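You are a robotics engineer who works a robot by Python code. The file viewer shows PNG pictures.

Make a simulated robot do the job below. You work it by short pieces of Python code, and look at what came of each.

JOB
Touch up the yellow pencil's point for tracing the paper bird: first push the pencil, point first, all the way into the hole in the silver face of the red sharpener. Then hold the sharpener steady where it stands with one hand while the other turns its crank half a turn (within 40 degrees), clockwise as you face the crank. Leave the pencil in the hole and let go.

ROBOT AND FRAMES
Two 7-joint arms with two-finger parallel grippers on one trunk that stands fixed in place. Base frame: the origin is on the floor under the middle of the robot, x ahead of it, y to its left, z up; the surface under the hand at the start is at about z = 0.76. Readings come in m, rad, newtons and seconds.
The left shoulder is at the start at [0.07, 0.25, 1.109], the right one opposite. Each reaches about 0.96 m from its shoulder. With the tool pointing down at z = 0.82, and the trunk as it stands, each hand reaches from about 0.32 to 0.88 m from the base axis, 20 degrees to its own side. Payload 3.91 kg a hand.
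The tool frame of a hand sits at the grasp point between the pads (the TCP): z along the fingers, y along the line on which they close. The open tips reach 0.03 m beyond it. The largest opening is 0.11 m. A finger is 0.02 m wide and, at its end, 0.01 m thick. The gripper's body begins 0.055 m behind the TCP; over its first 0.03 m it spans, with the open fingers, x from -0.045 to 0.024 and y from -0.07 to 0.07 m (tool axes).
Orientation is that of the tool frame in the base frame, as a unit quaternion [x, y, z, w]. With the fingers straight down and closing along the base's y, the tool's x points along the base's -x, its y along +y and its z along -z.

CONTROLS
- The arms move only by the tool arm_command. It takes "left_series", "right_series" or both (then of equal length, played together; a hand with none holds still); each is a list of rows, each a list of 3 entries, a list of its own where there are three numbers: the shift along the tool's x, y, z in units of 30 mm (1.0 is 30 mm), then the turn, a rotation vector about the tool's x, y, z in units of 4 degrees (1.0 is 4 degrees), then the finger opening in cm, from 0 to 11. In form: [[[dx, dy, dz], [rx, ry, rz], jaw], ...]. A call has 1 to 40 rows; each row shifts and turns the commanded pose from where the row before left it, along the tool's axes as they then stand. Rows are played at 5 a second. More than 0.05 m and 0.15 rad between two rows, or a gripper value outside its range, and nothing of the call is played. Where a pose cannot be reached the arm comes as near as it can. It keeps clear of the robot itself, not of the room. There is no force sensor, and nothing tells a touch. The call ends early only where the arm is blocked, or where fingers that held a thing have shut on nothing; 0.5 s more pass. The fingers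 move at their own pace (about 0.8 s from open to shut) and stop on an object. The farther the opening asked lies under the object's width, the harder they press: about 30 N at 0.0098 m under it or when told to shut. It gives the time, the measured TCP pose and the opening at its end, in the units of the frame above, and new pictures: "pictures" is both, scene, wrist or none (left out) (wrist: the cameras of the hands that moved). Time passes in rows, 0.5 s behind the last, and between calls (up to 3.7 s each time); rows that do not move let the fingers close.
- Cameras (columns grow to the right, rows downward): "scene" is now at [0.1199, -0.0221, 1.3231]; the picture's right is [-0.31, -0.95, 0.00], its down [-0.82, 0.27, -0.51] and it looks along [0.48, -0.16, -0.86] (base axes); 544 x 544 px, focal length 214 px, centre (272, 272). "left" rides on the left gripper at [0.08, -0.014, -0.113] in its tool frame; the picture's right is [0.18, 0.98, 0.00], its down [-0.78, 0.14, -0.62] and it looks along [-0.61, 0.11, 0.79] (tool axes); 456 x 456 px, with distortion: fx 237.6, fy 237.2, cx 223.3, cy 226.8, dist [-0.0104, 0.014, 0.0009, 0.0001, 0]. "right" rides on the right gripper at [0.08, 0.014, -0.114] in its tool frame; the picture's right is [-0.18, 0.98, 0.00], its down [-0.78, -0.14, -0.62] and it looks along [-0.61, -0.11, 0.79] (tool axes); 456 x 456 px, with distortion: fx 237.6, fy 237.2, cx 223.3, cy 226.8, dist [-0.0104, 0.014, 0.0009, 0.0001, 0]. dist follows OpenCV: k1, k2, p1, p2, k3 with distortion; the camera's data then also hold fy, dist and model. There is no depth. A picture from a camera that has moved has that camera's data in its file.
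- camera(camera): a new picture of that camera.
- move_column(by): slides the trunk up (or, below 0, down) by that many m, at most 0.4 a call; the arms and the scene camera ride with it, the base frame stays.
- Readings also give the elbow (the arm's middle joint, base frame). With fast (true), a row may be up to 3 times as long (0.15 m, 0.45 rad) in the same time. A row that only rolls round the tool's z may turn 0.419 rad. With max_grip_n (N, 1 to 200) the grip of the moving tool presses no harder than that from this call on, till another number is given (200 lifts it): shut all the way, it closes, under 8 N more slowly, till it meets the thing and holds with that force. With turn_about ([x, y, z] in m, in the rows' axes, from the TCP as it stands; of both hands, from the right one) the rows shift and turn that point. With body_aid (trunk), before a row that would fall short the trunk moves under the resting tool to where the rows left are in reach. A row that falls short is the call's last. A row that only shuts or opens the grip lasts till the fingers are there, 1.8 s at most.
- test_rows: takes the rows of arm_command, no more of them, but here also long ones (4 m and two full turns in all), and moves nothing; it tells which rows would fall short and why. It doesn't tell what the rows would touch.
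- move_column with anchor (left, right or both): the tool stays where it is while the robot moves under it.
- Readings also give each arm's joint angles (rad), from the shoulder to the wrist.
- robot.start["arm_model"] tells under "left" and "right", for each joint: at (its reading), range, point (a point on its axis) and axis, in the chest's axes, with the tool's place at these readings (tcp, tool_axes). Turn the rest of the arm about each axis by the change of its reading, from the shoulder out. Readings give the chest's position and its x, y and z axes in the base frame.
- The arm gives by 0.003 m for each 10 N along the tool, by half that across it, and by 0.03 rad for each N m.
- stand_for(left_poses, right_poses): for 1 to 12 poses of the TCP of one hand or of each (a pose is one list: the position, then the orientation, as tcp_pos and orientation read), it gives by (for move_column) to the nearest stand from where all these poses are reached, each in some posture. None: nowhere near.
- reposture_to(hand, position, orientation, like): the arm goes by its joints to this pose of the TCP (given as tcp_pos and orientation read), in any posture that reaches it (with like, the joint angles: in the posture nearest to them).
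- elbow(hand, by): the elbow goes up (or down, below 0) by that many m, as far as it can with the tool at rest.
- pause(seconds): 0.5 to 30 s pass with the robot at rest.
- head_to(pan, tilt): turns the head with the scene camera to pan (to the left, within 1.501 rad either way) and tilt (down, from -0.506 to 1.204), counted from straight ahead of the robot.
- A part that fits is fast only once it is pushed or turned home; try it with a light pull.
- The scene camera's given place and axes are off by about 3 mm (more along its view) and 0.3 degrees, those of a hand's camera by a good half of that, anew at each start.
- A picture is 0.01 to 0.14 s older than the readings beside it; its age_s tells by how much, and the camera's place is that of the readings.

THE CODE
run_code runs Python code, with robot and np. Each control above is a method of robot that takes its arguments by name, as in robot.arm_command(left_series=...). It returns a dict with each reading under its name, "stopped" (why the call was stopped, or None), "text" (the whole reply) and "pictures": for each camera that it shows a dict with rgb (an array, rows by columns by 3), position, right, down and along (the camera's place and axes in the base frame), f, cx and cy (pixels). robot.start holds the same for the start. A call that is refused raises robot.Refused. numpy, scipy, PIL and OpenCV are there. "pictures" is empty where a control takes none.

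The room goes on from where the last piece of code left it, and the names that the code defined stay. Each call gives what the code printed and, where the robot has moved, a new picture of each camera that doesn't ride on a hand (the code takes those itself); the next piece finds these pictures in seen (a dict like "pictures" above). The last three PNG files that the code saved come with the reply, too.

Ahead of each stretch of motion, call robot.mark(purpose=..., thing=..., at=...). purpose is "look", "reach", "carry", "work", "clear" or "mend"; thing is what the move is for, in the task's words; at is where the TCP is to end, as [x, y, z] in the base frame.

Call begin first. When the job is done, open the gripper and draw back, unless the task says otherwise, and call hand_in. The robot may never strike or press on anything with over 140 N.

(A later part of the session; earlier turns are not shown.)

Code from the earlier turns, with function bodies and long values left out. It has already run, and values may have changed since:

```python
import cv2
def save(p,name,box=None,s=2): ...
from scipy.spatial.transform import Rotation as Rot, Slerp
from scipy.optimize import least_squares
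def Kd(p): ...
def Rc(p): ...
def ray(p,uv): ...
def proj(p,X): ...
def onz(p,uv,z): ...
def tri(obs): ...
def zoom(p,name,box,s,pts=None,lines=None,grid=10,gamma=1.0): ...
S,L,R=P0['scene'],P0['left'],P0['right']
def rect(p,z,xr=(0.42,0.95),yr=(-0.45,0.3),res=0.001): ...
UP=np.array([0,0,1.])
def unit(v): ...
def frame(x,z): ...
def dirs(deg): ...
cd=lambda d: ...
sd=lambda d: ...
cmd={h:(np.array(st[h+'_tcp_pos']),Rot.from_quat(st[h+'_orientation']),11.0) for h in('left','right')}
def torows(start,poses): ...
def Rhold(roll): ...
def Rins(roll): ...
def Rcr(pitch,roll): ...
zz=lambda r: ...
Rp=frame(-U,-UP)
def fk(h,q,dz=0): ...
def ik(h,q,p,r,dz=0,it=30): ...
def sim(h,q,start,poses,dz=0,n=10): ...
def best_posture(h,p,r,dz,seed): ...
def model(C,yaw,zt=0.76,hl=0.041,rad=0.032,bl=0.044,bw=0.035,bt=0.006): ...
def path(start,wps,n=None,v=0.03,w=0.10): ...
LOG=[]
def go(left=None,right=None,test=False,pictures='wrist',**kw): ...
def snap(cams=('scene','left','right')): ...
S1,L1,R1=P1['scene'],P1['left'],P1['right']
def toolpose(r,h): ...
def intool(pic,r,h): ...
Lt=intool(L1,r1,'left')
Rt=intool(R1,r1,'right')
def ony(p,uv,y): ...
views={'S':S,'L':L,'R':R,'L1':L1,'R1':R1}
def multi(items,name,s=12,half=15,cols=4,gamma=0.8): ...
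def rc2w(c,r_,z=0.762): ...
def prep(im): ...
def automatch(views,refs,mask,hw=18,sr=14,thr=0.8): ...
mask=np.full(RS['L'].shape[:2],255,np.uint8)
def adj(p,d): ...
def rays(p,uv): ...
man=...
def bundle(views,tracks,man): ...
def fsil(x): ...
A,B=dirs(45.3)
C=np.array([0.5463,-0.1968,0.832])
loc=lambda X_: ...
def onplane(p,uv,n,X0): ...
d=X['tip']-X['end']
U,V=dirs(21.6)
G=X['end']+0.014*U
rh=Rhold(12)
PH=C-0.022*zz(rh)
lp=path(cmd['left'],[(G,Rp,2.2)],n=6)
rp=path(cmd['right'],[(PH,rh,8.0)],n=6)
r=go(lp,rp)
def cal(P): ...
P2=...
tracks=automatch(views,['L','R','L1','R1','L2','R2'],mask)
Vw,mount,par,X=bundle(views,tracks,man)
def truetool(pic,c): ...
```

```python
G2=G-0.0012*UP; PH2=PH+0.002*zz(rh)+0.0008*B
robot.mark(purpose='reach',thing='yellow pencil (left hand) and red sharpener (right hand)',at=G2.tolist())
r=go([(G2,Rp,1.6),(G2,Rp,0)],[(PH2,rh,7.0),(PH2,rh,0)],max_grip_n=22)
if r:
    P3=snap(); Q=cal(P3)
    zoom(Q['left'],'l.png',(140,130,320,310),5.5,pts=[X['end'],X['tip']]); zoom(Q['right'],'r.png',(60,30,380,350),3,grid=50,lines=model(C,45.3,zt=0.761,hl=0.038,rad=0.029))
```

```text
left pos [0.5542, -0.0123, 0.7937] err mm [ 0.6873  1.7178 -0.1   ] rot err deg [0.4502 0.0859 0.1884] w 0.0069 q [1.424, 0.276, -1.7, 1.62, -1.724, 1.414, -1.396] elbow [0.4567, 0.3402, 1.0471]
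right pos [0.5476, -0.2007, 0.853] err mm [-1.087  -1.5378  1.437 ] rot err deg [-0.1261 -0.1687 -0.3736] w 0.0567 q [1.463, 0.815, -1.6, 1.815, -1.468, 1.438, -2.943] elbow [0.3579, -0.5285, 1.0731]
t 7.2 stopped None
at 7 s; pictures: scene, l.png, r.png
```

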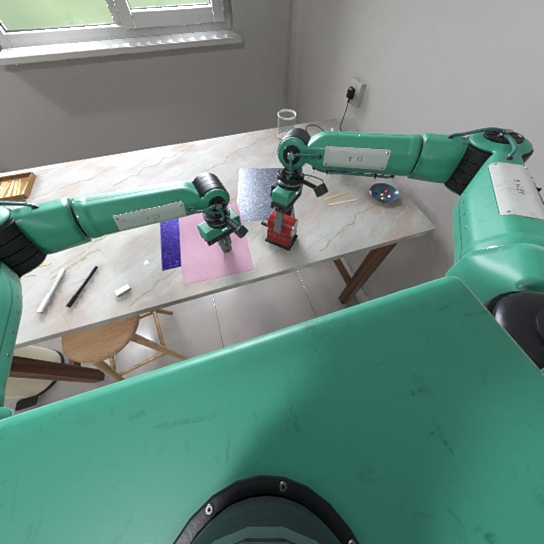

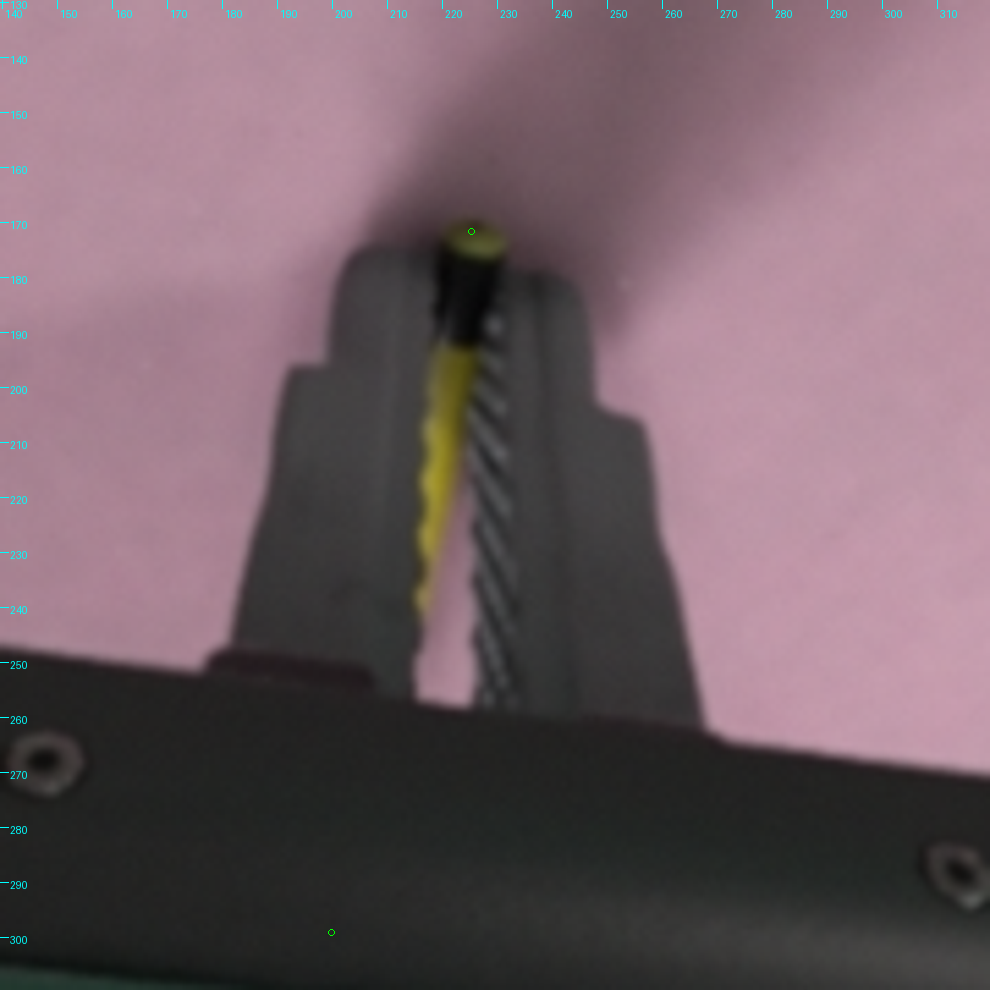

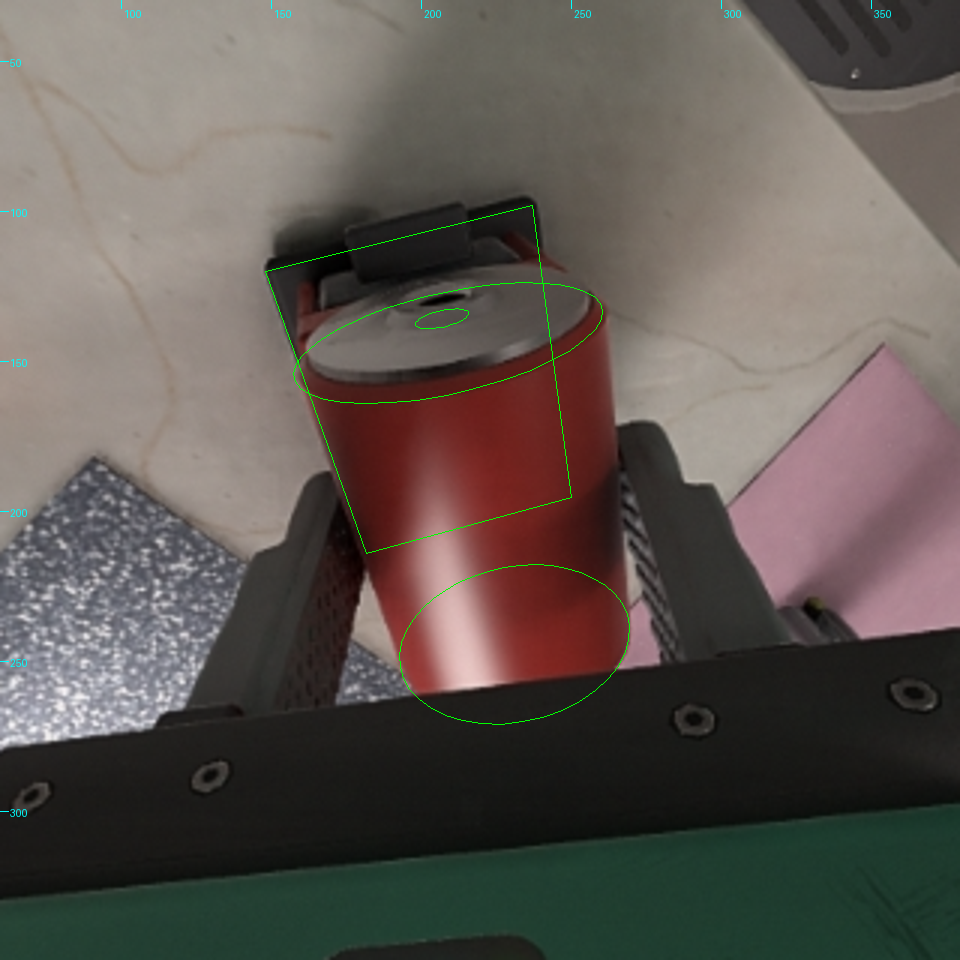

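```python
W=lambda a,b,u:C+a*A+b*B+u*UP
TIP=np.array([-0.1205,0,0.0255])
# rough hand shape as boxes in the tool frame, for clearance checks
def boxpts(x,y,z,st_=0.008):
    g=[np.linspace(a,b,max(2,int((b-a)/st_)+1)) for a,b in(x,y,z)]
    return np.stack(np.meshgrid(*g),-1).reshape(-1,3)
def handpts(h,w):
    cy=-0.014 if h=='left' else 0.014
    P=[boxpts((-.01,.01),(w/2,w/2+.014),(-.055,.03)),boxpts((-.01,.01),(-w/2-.014,-w/2),(-.055,.03)),boxpts((-.024,.024),(-.068,.068),(-.115,-.055)),boxpts((-.045,-.024),(-.035,.035),(-.115,-.06)),
       boxpts((.068,.108),(cy-.018,cy+.018),(-.142,-.103)),boxpts((-.035,.035),(-.035,.035),(-.15,-.115)),boxpts((-.045,.045),(-.045,.045),(-.235,-.15),0.012)]
    return np.concatenate(P)
from scipy.spatial import cKDTree
RT=cKDTree(PH2+rh.apply(handpts('right',0.057)))
ST=cKDTree(C+boxpts((-.044,.04),(-.029,.029),(-.07,.029),0.004)@np.array([A,B,UP]))
def clear(ps,pencil=False):
    for p,r_,j in ps:
        H=p+r_.apply(handpts('left',max(j/100,0.007))); s='hand-hand %.3f hand-sharp %.3f minz %.3f'%(RT.query(H)[0].min(),ST.query(H)[0].min(),H[:,2].min())
        if pencil:
            Pn=p+r_.apply(np.linspace(TIP,[0,0,TIP[2]],20)); s+=' pencil %.3f'%min(RT.query(Pn)[0].min(),ST.query(Pn)[0].min())
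        print(loc(p),s)
cmd['left']=(cmd['left'][0]+np.array([0,0.001,0]),cmd['left'][1],0)
ri=Rins(52)
HOLE=W(-0.044,0.0003,-0.0008)
pre=HOLE-0.012*A-ri.apply(TIP)
lp=path(cmd['left'],[(cmd['left'][0]+0.03*UP,Rp,0),(W(0.04,0.15,0.025),Rins(25),0),(W(-0.11,0.115,0.025),Rins(38),0),(W(-0.175,0.06,0.02),Rins(47),0),(pre,ri,0)],v=0.028)
clear(lp,True); go(lp,test=True)
clear([(pre+d*A,ri,0) for d in (0.03,0.05,0.06,0.07,0.08)])
```

```text
[ 0.1357  0.1241 -0.0304] hand-hand 0.066 hand-sharp 0.063 minz 0.772 pencil 0.135
[ 0.1357  0.1241 -0.01  ] hand-hand 0.065 hand-sharp 0.065 minz 0.792 pencil 0.135
[0.1328 0.1255 0.0002] hand-hand 0.068 hand-sharp 0.071 minz 0.801 pencil 0.133
[0.1231 0.1296 0.0084] hand-hand 0.065 hand-sharp 0.077 minz 0.808 pencil 0.128
[0.1082 0.1353 0.015 ] hand-hand 0.059 hand-sharp 0.084 minz 0.814 pencil 0.122
[0.0898 0.1413 0.0199] hand-hand 0.054 hand-sharp 0.092 minz 0.818 pencil 0.116
[0.0695 0.1465 0.0232] hand-hand 0.055 hand-sharp 0.094 minz 0.821 pencil 0.111
[0.049  0.1496 0.0248] hand-hand 0.060 hand-sharp 0.093 minz 0.822 pencil 0.103
[0.0289 0.1496 0.025 ] hand-hand 0.063 hand-sharp 0.092 minz 0.822 pencil 0.096
[0.0048 0.1467 0.025 ] hand-hand 0.064 hand-sharp 0.088 minz 0.822 pencil 0.090
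[-0.0223  0.1416  0.025 ] hand-hand 0.062 hand-sharp 0.082 minz 0.822 pencil 0.084
[-0.0506  0.1347  0.025 ] hand-hand 0.059 hand-sharp 0.075 minz 0.822 pencil 0.077
[-0.0783  0.1266  0.025 ] hand-hand 0.062 hand-sharp 0.070 minz 0.822 pencil 0.068
[-0.1037  0.1175  0.025 ] hand-hand 0.074 hand-sharp 0.075 minz 0.823 pencil 0.058
[-0.128   0.1065  0.0246] hand-hand 0.085 hand-sharp 0.086 minz 0.822 pencil 0.046
[-0.1536  0.0902  0.0232] hand-hand 0.076 hand-sharp 0.103 minz 0.821 pencil 0.037
[-0.1717  0.0704  0.0211] hand-hand 0.071 hand-sharp 0.118 minz 0.820 pencil 0.024
[-0.1758  0.0481  0.0186] hand-hand 0.062 hand-sharp 0.110 minz 0.818 pencil 0.011
[-0.1764  0.0276  0.0159] hand-hand 0.055 hand-sharp 0.101 minz 0.815 pencil 0.012
[-0.1765  0.0204  0.0149] hand-hand 0.053 hand-sharp 0.098 minz 0.815 pencil 0.012
TEST 20 every row is in reach
[-0.1465  0.0204  0.0149] hand-hand 0.032 hand-sharp 0.073 minz 0.815
[-0.1265  0.0204  0.0149] hand-hand 0.029 hand-sharp 0.058 minz 0.815
[-0.1165  0.0204  0.0149] hand-hand 0.029 hand-sharp 0.052 minz 0.815
[-0.1065  0.0204  0.0149] hand-hand 0.029 hand-sharp 0.048 minz 0.815
[-0.0965  0.0204  0.0149] hand-hand 0.028 hand-sharp 0.043 minz 0.815
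at 7 s; pictures: scene
```

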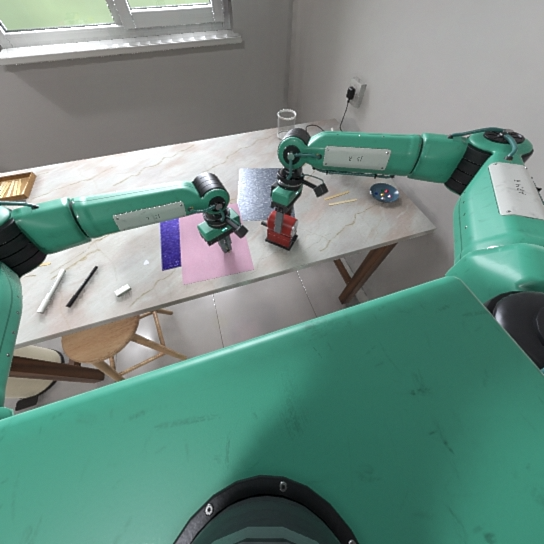

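```python
lp=path(cmd['left'],[(cmd['left'][0]+0.025*UP,Rp,0),(W(0.04,0.15,0.025),Rins(25),0),(W(-0.115,0.112,0.025),Rins(38),0),(W(-0.183,0.055,0.02),Rins(48),0),(pre,ri,0)],v=0.028)
robot.mark(purpose='carry',thing='yellow pencil to the hole in the silver face',at=pre.tolist())
r=go(lp)
if r:
    P4=snap(); Q=cal(P4)
    p,T=toolpose(r,'left'); tip=p+T.apply(TIP); print('tip',loc(tip))
    zoom(Q['left'],'l.png',(0,0,456,456),2.2,grid=50); zoom(Q['right'],'r.png',(110,0,300,190),5,pts=[tip,tip-0.03*A,HOLE]); zoom(Q['scene'],'a.png',(240,190,360,310),8,pts=[tip,HOLE])
```

```text
left pos [0.4066, -0.308, 0.8449] err mm [-1.0546 -0.0891 -1.9994] rot err deg [ 0.1724 -0.0641 -0.2432] w 0.0069 q [1.257, -0.225, -1.747, 1.749, -2.78, 1.272, -0.187] elbow [0.4355, 0.1406, 0.9834]
t 11.7 stopped None
tip [-0.0568  0.0005 -0.0025]
at 12 s; pictures: scene, l.png, r.png, a.png
```

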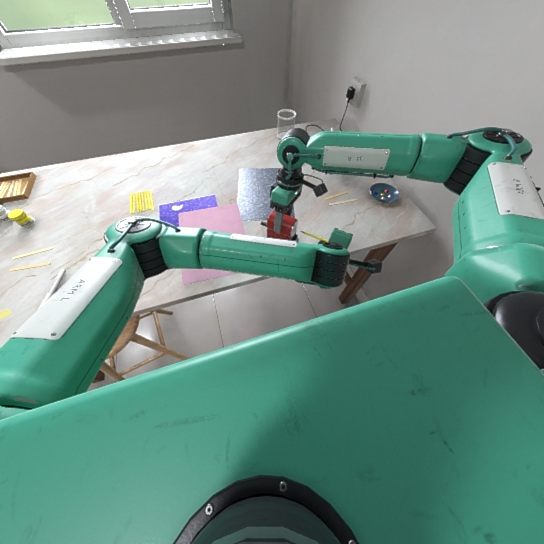

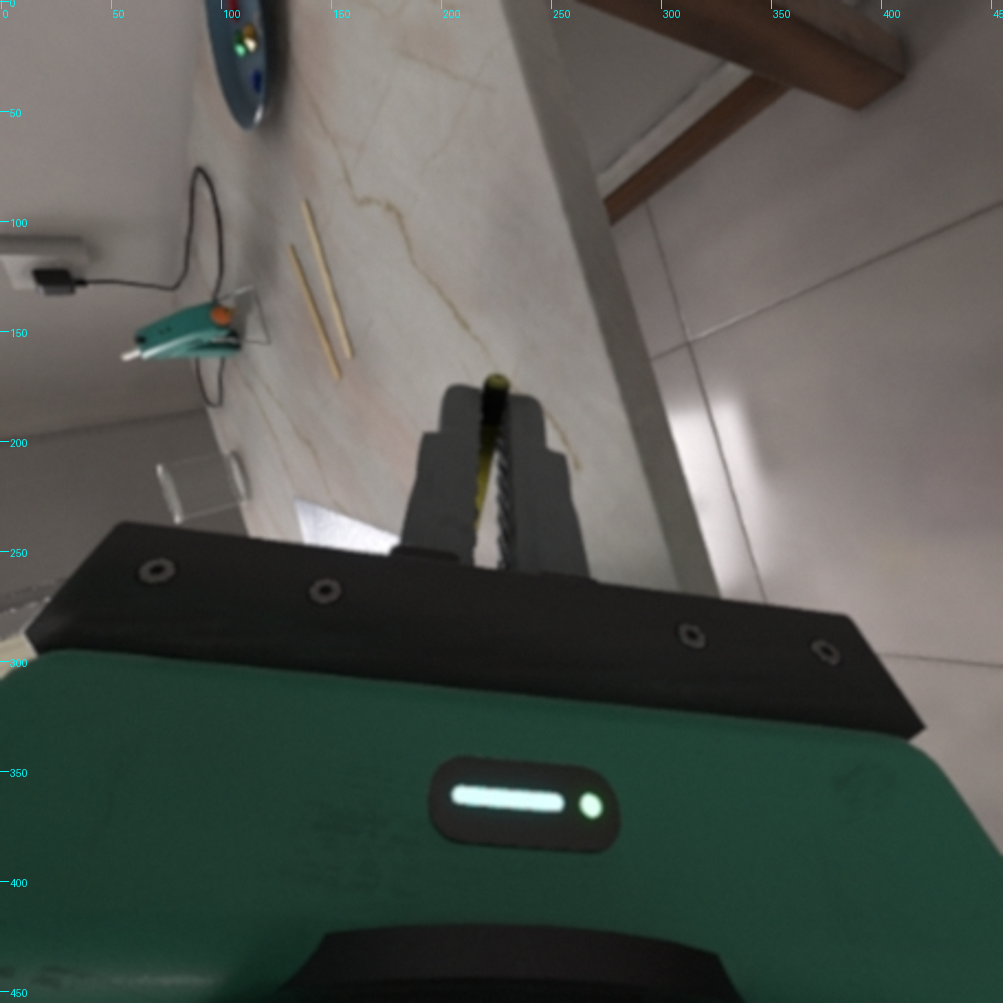

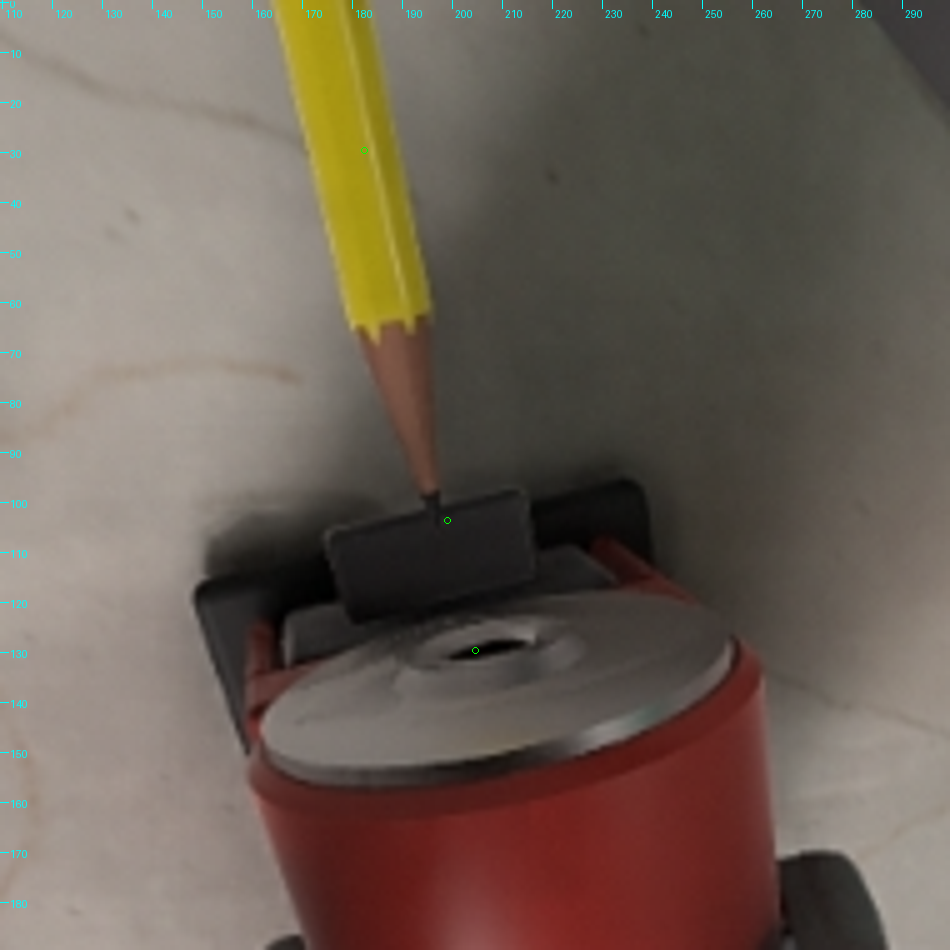

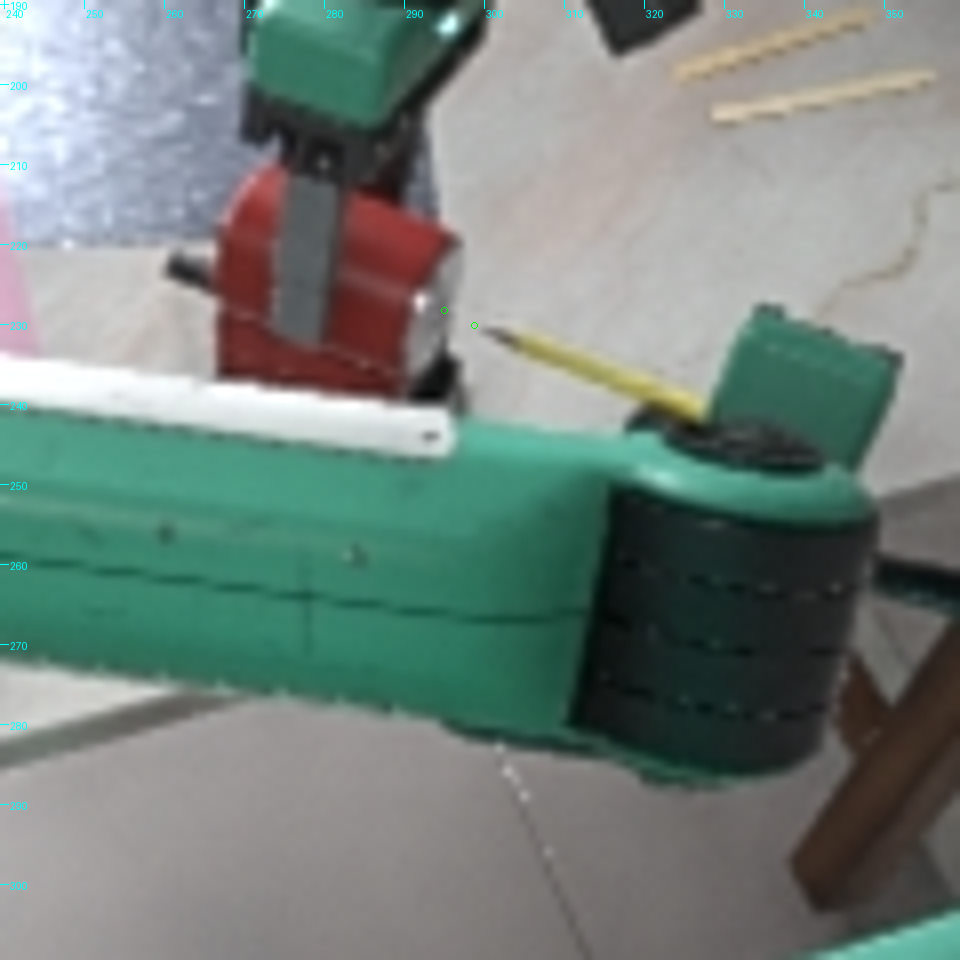

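```python
from scipy.ndimage import map_coordinates
def yel(p):
    a=p['rgb'].astype(float); return (a[...,1]-a[...,2])/(a[...,1]+a[...,2]+1)
def cross_edges(prof,thr):
    i=np.where(prof>thr)[0]
    if len(i)==0: return None
    a,b=i[0],i[-1]
    return a-(prof[a]-thr)/(prof[a]-prof[a-1]), b+(prof[b]-thr)/(prof[b]-prof[b+1])
def plane(p,uv):
    v=rays(p,uv); v/=np.linalg.norm(v,axis=1)[:,None]; n=np.linalg.svd(v)[2][-1]; return n*np.sign(n@B)
def pencil_R(p,rows):
    y=yel(p); E=np.array([cross_edges(y[v,140:240],0.4) for v in rows])+140
    n1,n2=plane(p,np.c_[E[:,0],rows]),plane(p,np.c_[E[:,1],rows]); return unit(n1+n2),np.arccos(n1@n2)
def pencil_S(p,cols,v0):
    a=p['rgb'].astype(float); y=np.clip(a[...,1]-a[...,2]-15,0,None); uv=[]
    for u in cols:
        c=int(round(v0(u))); vs=np.arange(c-4,c+5); uv.append((u,(y[vs,u]*vs).sum()/y[vs,u].sum()))
    return plane(p,uv),np.array(uv)
def line_at(planes,a):
    M=np.array([n for n,o in planes]+[A]); b=[n@o for n,o in planes]+[A@C+a]; return loc(np.linalg.solve(M,b))
QR,QS=Q['right'],Q['scene']
nR,ang=pencil_R(QR,np.arange(2,60)); nS,uv=pencil_S(QS,range(306,320),lambda u:232.8+(u-306)*0.37)
pl=[(nR,QR['position']),(nS,QS['position'])]
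for a in(-0.12,-0.09,-0.07,-0.044): print('pencil',line_at(pl,a))
print('dia',ang*np.linalg.norm(loc(QR['position'])[1:]),'cam',loc(QR['position']),loc(QS['position']))
# drum silhouette in right cam
a=QR['rgb'].astype(float); red=(a[...,0]-a[...,1])/(a[...,0]+a[...,1]+1)
le=[(cross_edges(red[v,150:275],0.25)[0]+150,v) for v in list(range(158,184))+list(range(228,240))]
re=[(cross_edges(red[v,150:275],0.25)[1]+150,v) for v in list(range(138,168))+list(range(222,228))]
n1,n2=plane(QR,le),plane(QR,re); ax=unit(np.cross(n1,n2)); ax*=np.sign(ax@A); half=np.arccos(n1@n2)/2
print('drum axis dir',np.array([A,B,UP])@ax,'dist',0.0287/np.sin(half)); nD=unit(n1+n2); print('nD',np.array([A,B,UP])@nD,'nR',np.array([A,B,UP])@nR)
for a_ in(-0.044,0): print('drum',line_at([(nD,QR['position']),(UP,C)],a_))
h=tri([(QR,(207,128.3)),(QS,(294.4,229))]); print('hole',loc(h[0]),h[1])
zoom(QR,'r.png',(175,90,240,155),14,gamma=0.6,grid=5); zoom(QS,'a.png',(282,212,322,246),24,grid=5)
```

```text
pencil [-0.12   -0.0002 -0.0036]
pencil [-0.09   -0.0004 -0.0033]
pencil [-0.07   -0.0005 -0.0031]
pencil [-0.044  -0.0006 -0.0028]
dia 0.00696897042508995 cam [-0.0795 -0.0117  0.1344] [-0.1778  0.4267  0.4929]
drum axis dir [ 0.8305 -0.1775  0.528 ] dist 0.14574439391977906
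nD [0.1181 0.9824 0.1444] nR [0.005  0.9966 0.0821]
drum [-0.044   0.0037  0.    ]
drum [-0.     -0.0015  0.    ]
hole [-0.0433  0.0019 -0.0029] [array([0.21, 0.89]), array([0.12, 0.07])]
at 12 s; pictures: r.png, a.png
```

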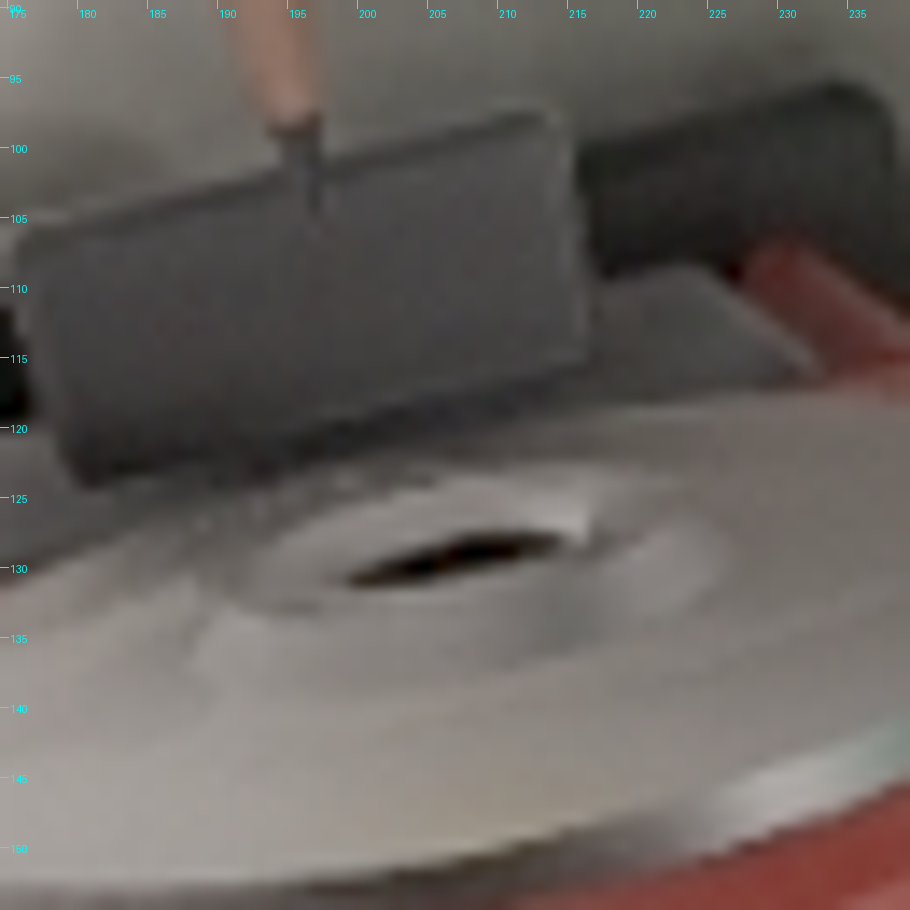

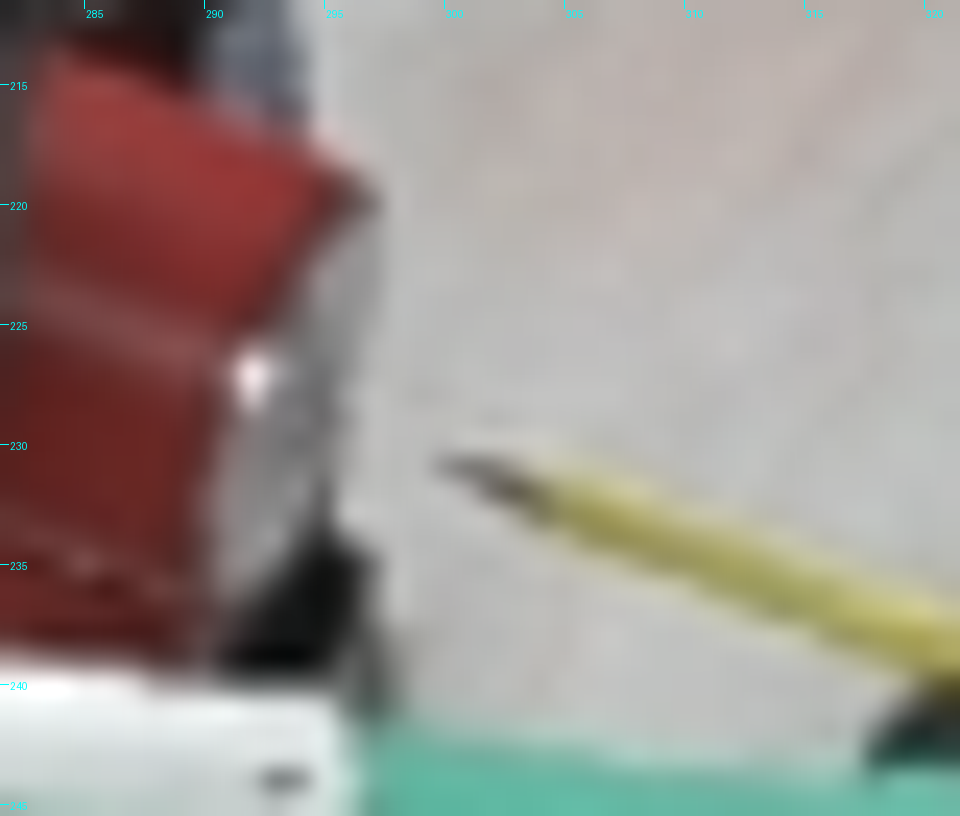

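```python
le=[(cross_edges(red[v,150:275],0.25)[0]+150,v) for v in range(156,184)]
re=[(cross_edges(red[v,150:275],0.25)[1]+150,v) for v in range(138,168)]
print(np.array(le)[::6].T,np.array(re)[::6].T)
# upper silhouette of the drum in the scene picture (from the start picture and now)
def topedge(p,cols):
    a=p['rgb'].astype(float); rd=a[...,0]-a[...,1]; out=[]
    for u in cols:
        pr=rd[203:230,u]; thr=pr.max()/2; i=np.where(pr>thr)[0][0]; out.append((u,203+i-(pr[i]-thr)/(pr[i]-pr[i-1])))
    return out
te=topedge(QS,[292,293,294]); print(te,topedge(S,[292,293,294]))
te0=topedge(S,range(277,294))
def fs(x):
    c=W(0,x[0],x[1]); res=[]
    for p,uvs,wt in((QR,le+re,1),(Vw['S'],te0,1)):
        for uv in uvs:
            o,v=ray(p,uv); n=unit(np.cross(v,A)); res.append(wt*(abs((o-c)@n)-x[2])/np.linalg.norm(o-c)*230)
    return res
s=least_squares(fs,[0,0,0.029],x_scale=0.001); print(s.x,np.std(s.fun))
for rad in(0.0285,0.029):
    s2=least_squares(lambda x:fs([x[0],x[1],rad])[:len(le+re)],[0,0],x_scale=0.001); print(rad,s2.x,np.std(s2.fun))
th=np.linspace(0,2*np.pi,61); circ=lambda c,r_:[c+r_*(np.cos(t)*B+np.sin(t)*UP) for t in th]
b0,u0=s.x[:2]
Ls=[circ(W(-0.038,b0,u0),s.x[2]),circ(W(-0.0415,b0,u0),0.026),circ(W(-0.0445,b0,u0),0.007),[W(*line_at(pl,-0.09)),W(*line_at(pl,-0.044))]]
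zoom(QR,'r.png',(150,85,270,205),8,gamma=0.6,lines=Ls); zoom(QS,'a.png',(282,212,322,246),24,grid=5,lines=Ls)
```

```text
[[161.278  163.0287 165.124  167.9654 170.3561]
 [156.     162.     168.     174.     180.    ]] [[260.9252 261.1048 261.4172 261.9722 262.5898]
 [138.     144.     150.     156.     162.    ]]
[(292, np.float64(216.66666666666666)), (293, np.float64(217.05)), (294, np.float64(217.25))] [(292, np.float64(216.4078947368421)), (293, np.float64(216.69444444444446)), (294, np.float64(217.0151515151515))]
[0.0012 0.0037 0.0273] 0.22115885750344552
0.0285 [ 0.0018 -0.0021] 0.25322948246155186
0.029 [ 0.002  -0.0045] 0.2543243054920726
at 12 s; pictures: r.png, a.png
```

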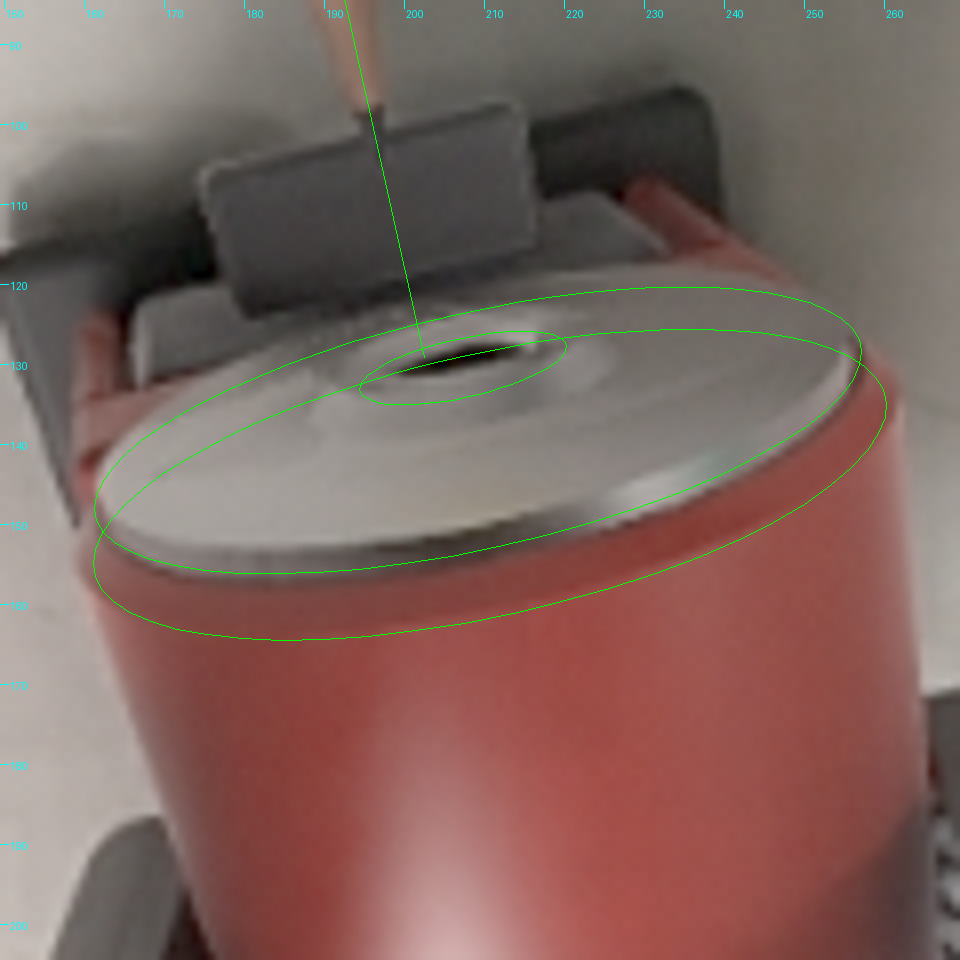

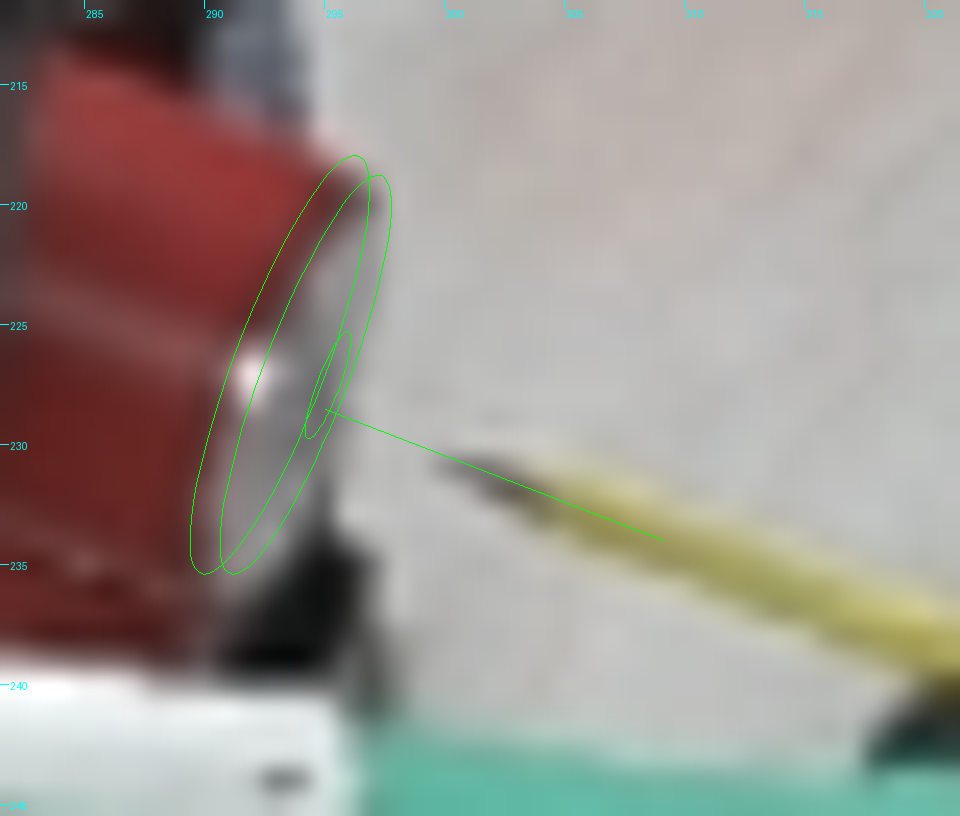

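```python
base=pre+0.0019*B+0.0021*UP   # on the hole's axis, point 12 mm before the mouth
at=lambda depth:base+(0.012+depth)*A
robot.mark(purpose='work',thing='push the yellow pencil into the hole',at=at(0.03).tolist())
lp=[(at(d)-k*(0.0019*B+0.0021*UP),ri,0) for d,k in((-0.010,0.4),(-0.006,0),(-0.001,0),(0.004,0),(0.009,0),(0.014,0),(0.019,0),(0.024,0),(0.028,0),(0.03,0))]
def shift(p0,p1,box,m=12):
    g0,g1=[cv2.GaussianBlur(p['rgb'].astype(np.float32),(0,0),1) for p in(p0,p1)]
    x0,y0,x1,y1=box; M=cv2.matchTemplate(g1[y0-m:y1+m,x0-m:x1+m],g0[y0:y1,x0:x1],cv2.TM_CCOEFF_NORMED); j,i=np.unravel_index(M.argmax(),M.shape)
    sub=lambda a,b,c:0.5*(a-c)/(a-2*b+c)
    if 0<i<2*m and 0<j<2*m: return np.round([i-m+sub(*M[j,i-1:i+2]),j-m+sub(*M[j-1:j+2,i]),M[j,i]],2)
    return (i-m,j-m,M[j,i])
def report(P,r):
    p,T=toolpose(r,'left'); print('tip by left reading',loc(p+T.apply(TIP)),'right',loc(r['right_tcp_pos']),r['right_width'])
    print('R: table vein',shift(P4['right'],P['right'],(70,40,135,100)),'grey corner',shift(P4['right'],P['right'],(70,170,115,215)),'pink',shift(P4['right'],P['right'],(330,135,375,175)),'sharpener',shift(P4['right'],P['right'],(222,92,268,160)))
    print('L: pencil band',shift(P4['left'],P['left'],(218,166,233,180)))
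    zoom(P['left'],'l.png',(170,110,290,260),6,gamma=0.7); zoom(P['right'],'r.png',(90,0,330,240),4); zoom(P['scene'],'a.png',(240,170,360,290),8)
r=go(lp,max_grip_n=9)
if r: P5=snap(); report(P5,r)
```

```text
left pos [0.4349, -0.2774, 0.8484] err mm [-0.9467 -0.6791 -0.5994] rot err deg [-0.0143 -0.1449  0.0532] w 0.0069 q [1.279, -0.131, -1.733, 1.796, -2.766, 1.234, -0.208] elbow [0.4484, 0.1787, 0.9896]
t 14.0 stopped None
tip by left reading [-0.0151  0.0025  0.0009] right [-0.0017 -0.0035  0.0209] 0.0567
R: table vein [-0.03  0.21  0.96] grey corner [0.04 0.07 1.  ] pink [ 0.04 -0.01  0.99] sharpener [-0.06  0.01  1.  ]
L: pencil band [-0.11  0.14  1.  ]
at 14 s; pictures: scene, l.png, r.png, a.png
```

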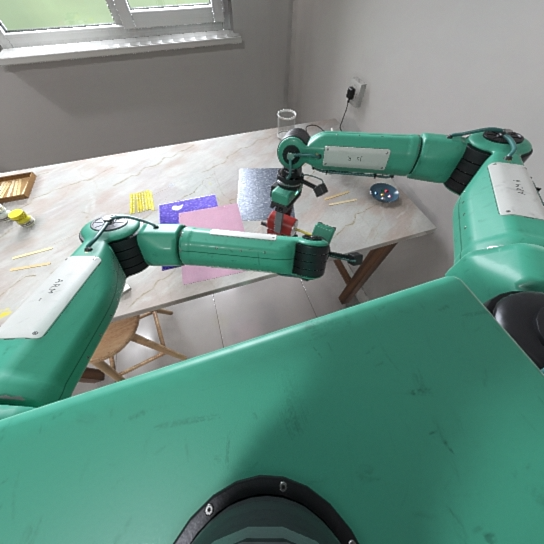

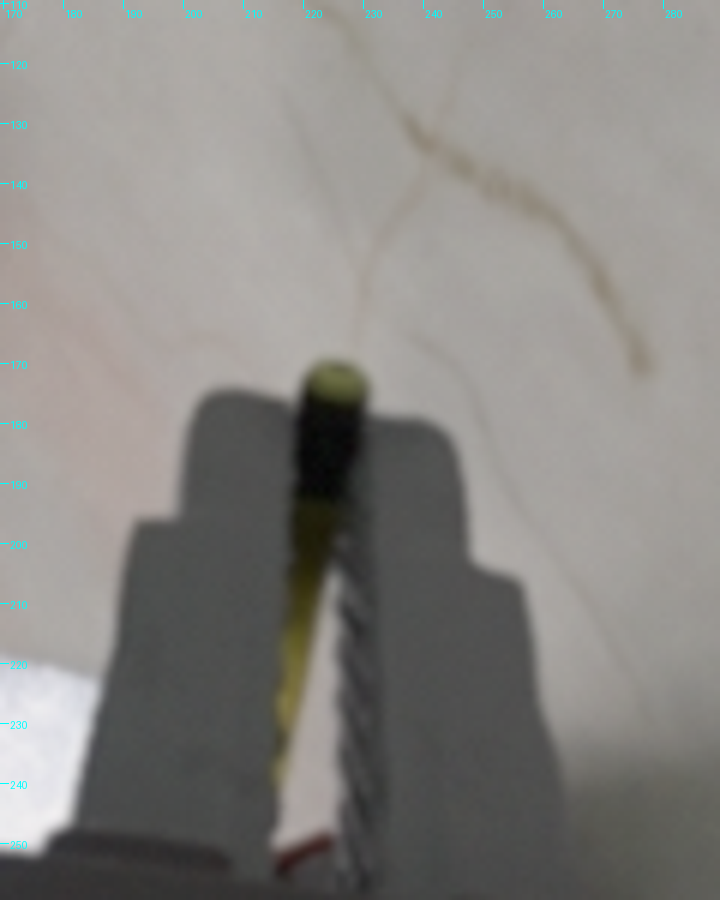

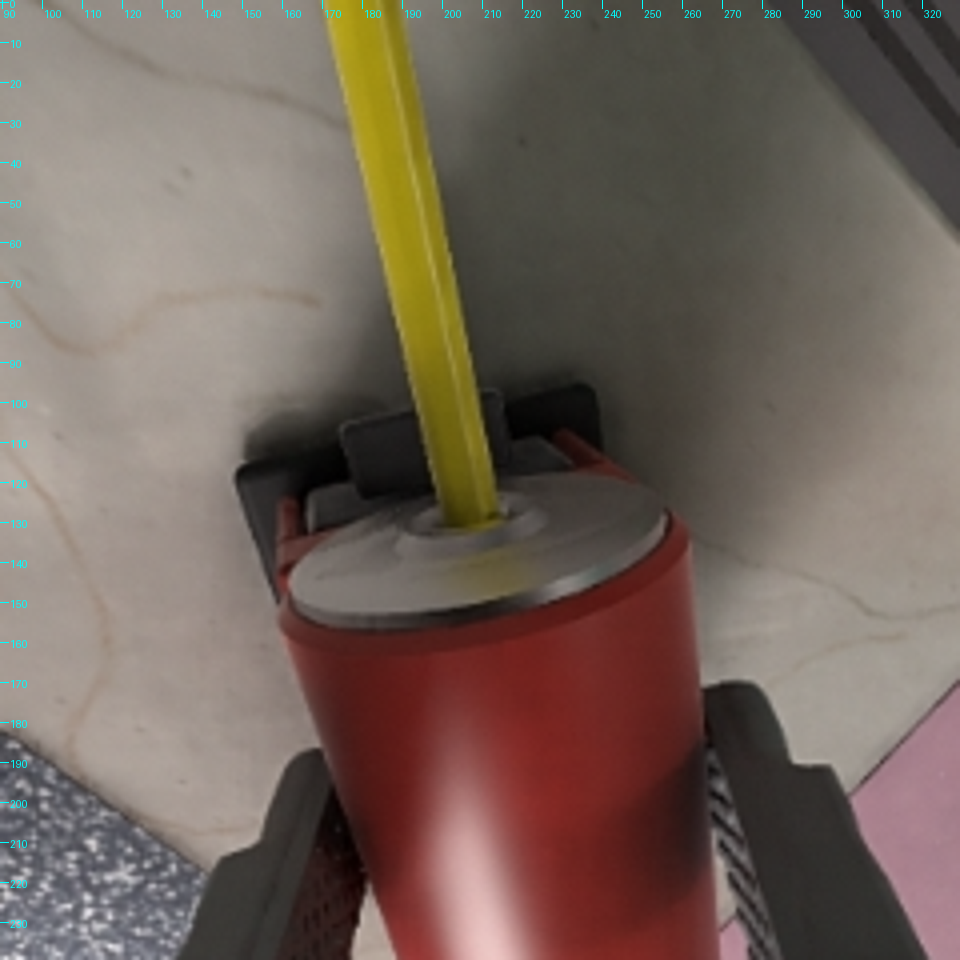

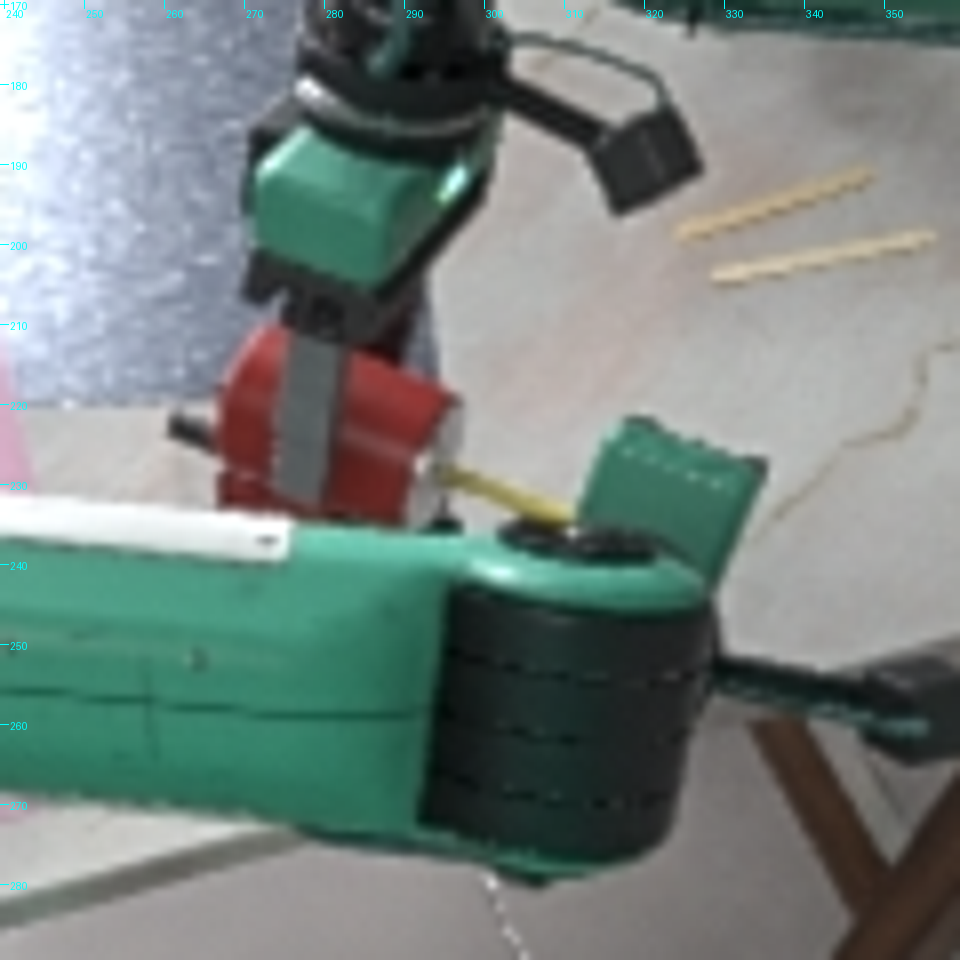

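```python
robot.mark(purpose='work',thing='push the yellow pencil all the way into the hole',at=at(0.044).tolist())
r=go([(at(d),ri,0) for d in (0.033,0.037,0.041,0.044)])
if r: P6=snap(); report(P6,r)
```

```text
left pos [0.4444, -0.2669, 0.847] err mm [-1.2942 -0.1303 -1.9994] rot err deg [ 0.1659 -0.1786 -0.1573] w 0.0069 q [1.286, -0.098, -1.735, 1.808, -2.765, 1.213, -0.218] elbow [0.4502, 0.1931, 0.992]
t 15.1 stopped None
tip by left reading [-0.001   0.0027 -0.0002] right [-0.0017 -0.0035  0.0209] 0.0567
R: table vein [0.77 1.34 0.67] grey corner [0.07 0.08 1.  ] pink [ 0.07 -0.01  0.99] sharpener [-0.05  0.02  1.  ]
L: pencil band [0.04 0.08 1.  ]
at 15 s; pictures: scene, l.png, r.png, a.png
```

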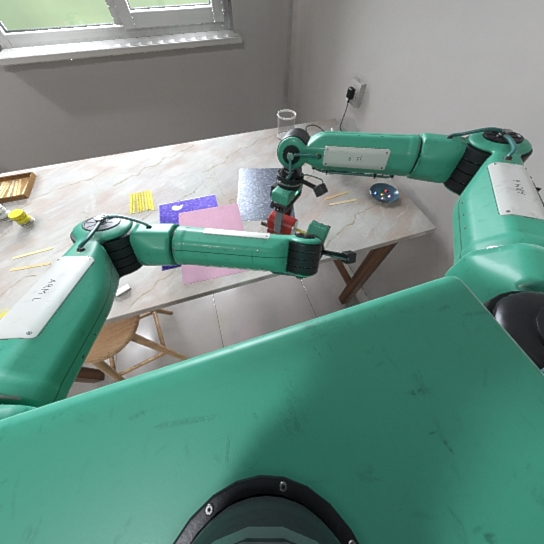

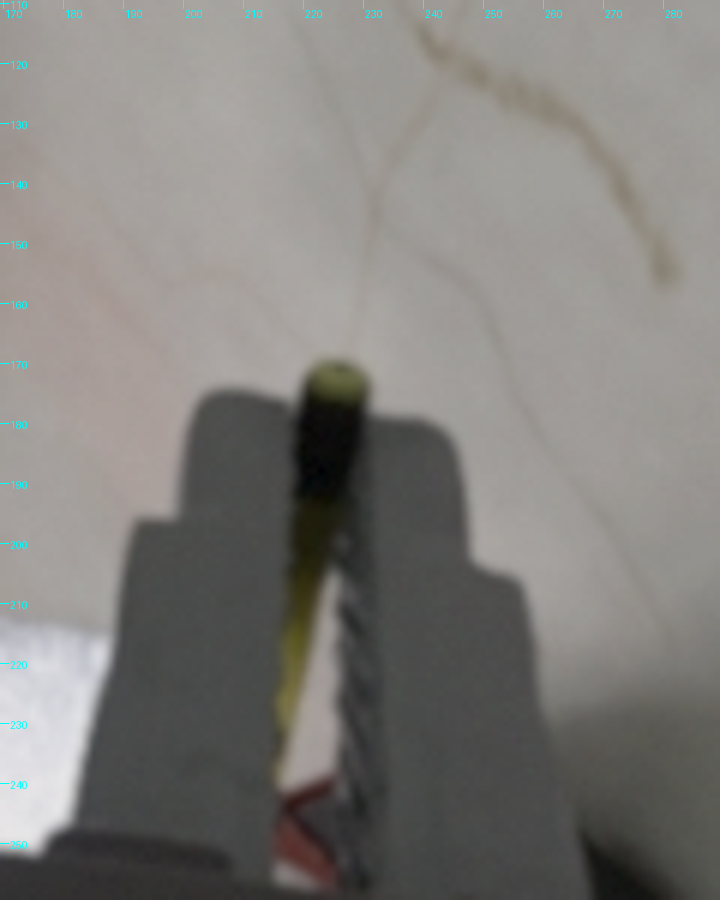

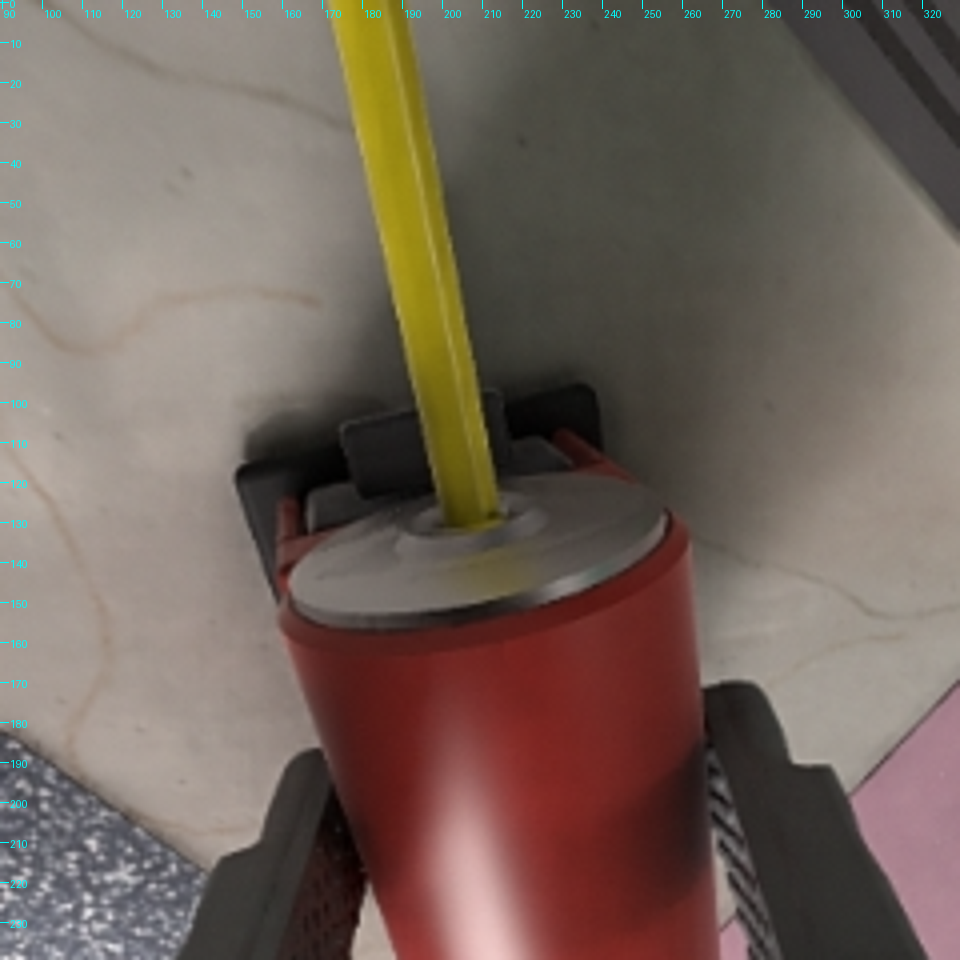

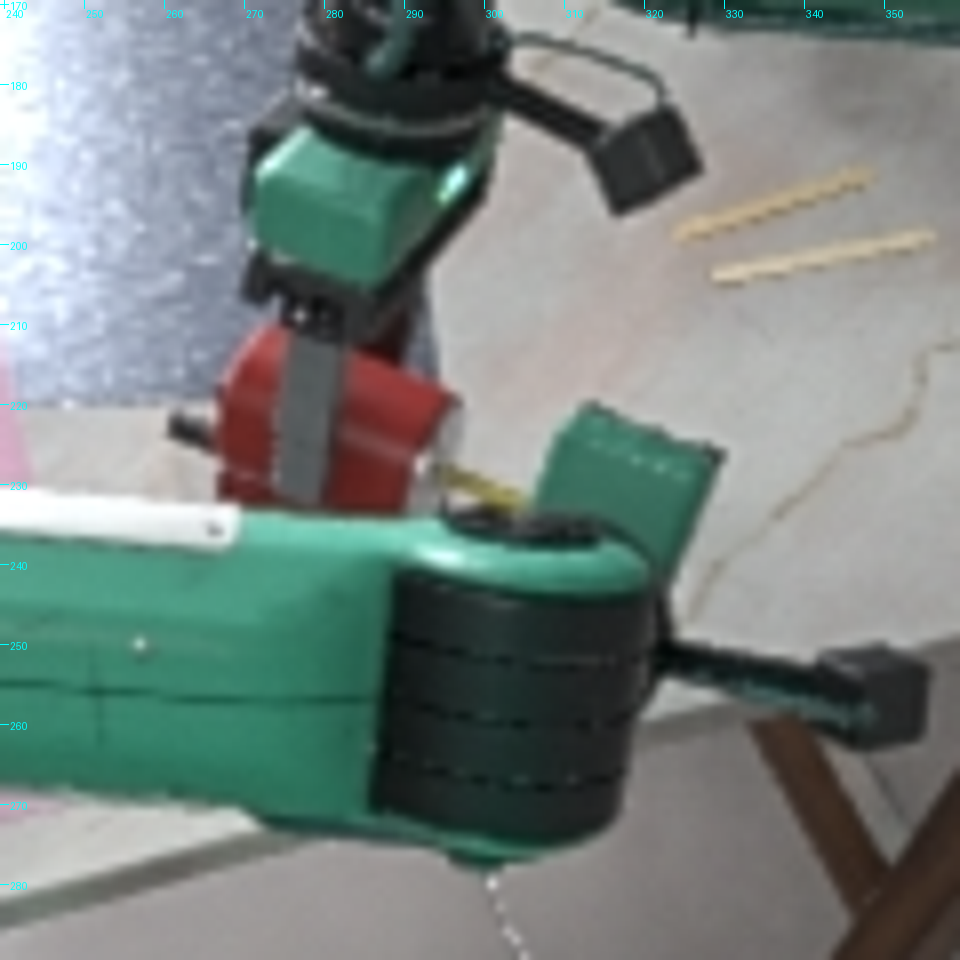

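```python
base=base-0.0006*B
robot.mark(purpose='work',thing='push the yellow pencil all the way into the hole',at=at(0.057).tolist())
r=go([(at(d),ri,0) for d in (0.047,0.051,0.0545,0.057)])
if r: P7=snap(); report(P7,r)
```

```text
left pos [0.4541, -0.2586, 0.8474] err mm [-1.1648 -0.6487 -1.5994] rot err deg [0.2028 0.0002 0.1472] w 0.0069 q [1.292, -0.072, -1.73, 1.815, -2.756, 1.197, -0.227] elbow [0.4511, 0.2034, 0.9984]
t 16.2 stopped None
tip by left reading [ 0.0118  0.0023 -0.    ] right [-0.0017 -0.0035  0.0209] 0.0567
R: table vein [0.23 0.15 0.39] grey corner [0.08 0.1  1.  ] pink [ 0.1  -0.01  0.98] sharpener [-0.06  0.04  1.  ]
L: pencil band [-0.04  0.1   1.  ]
at 16 s; pictures: scene, l.png, r.png, a.png
```

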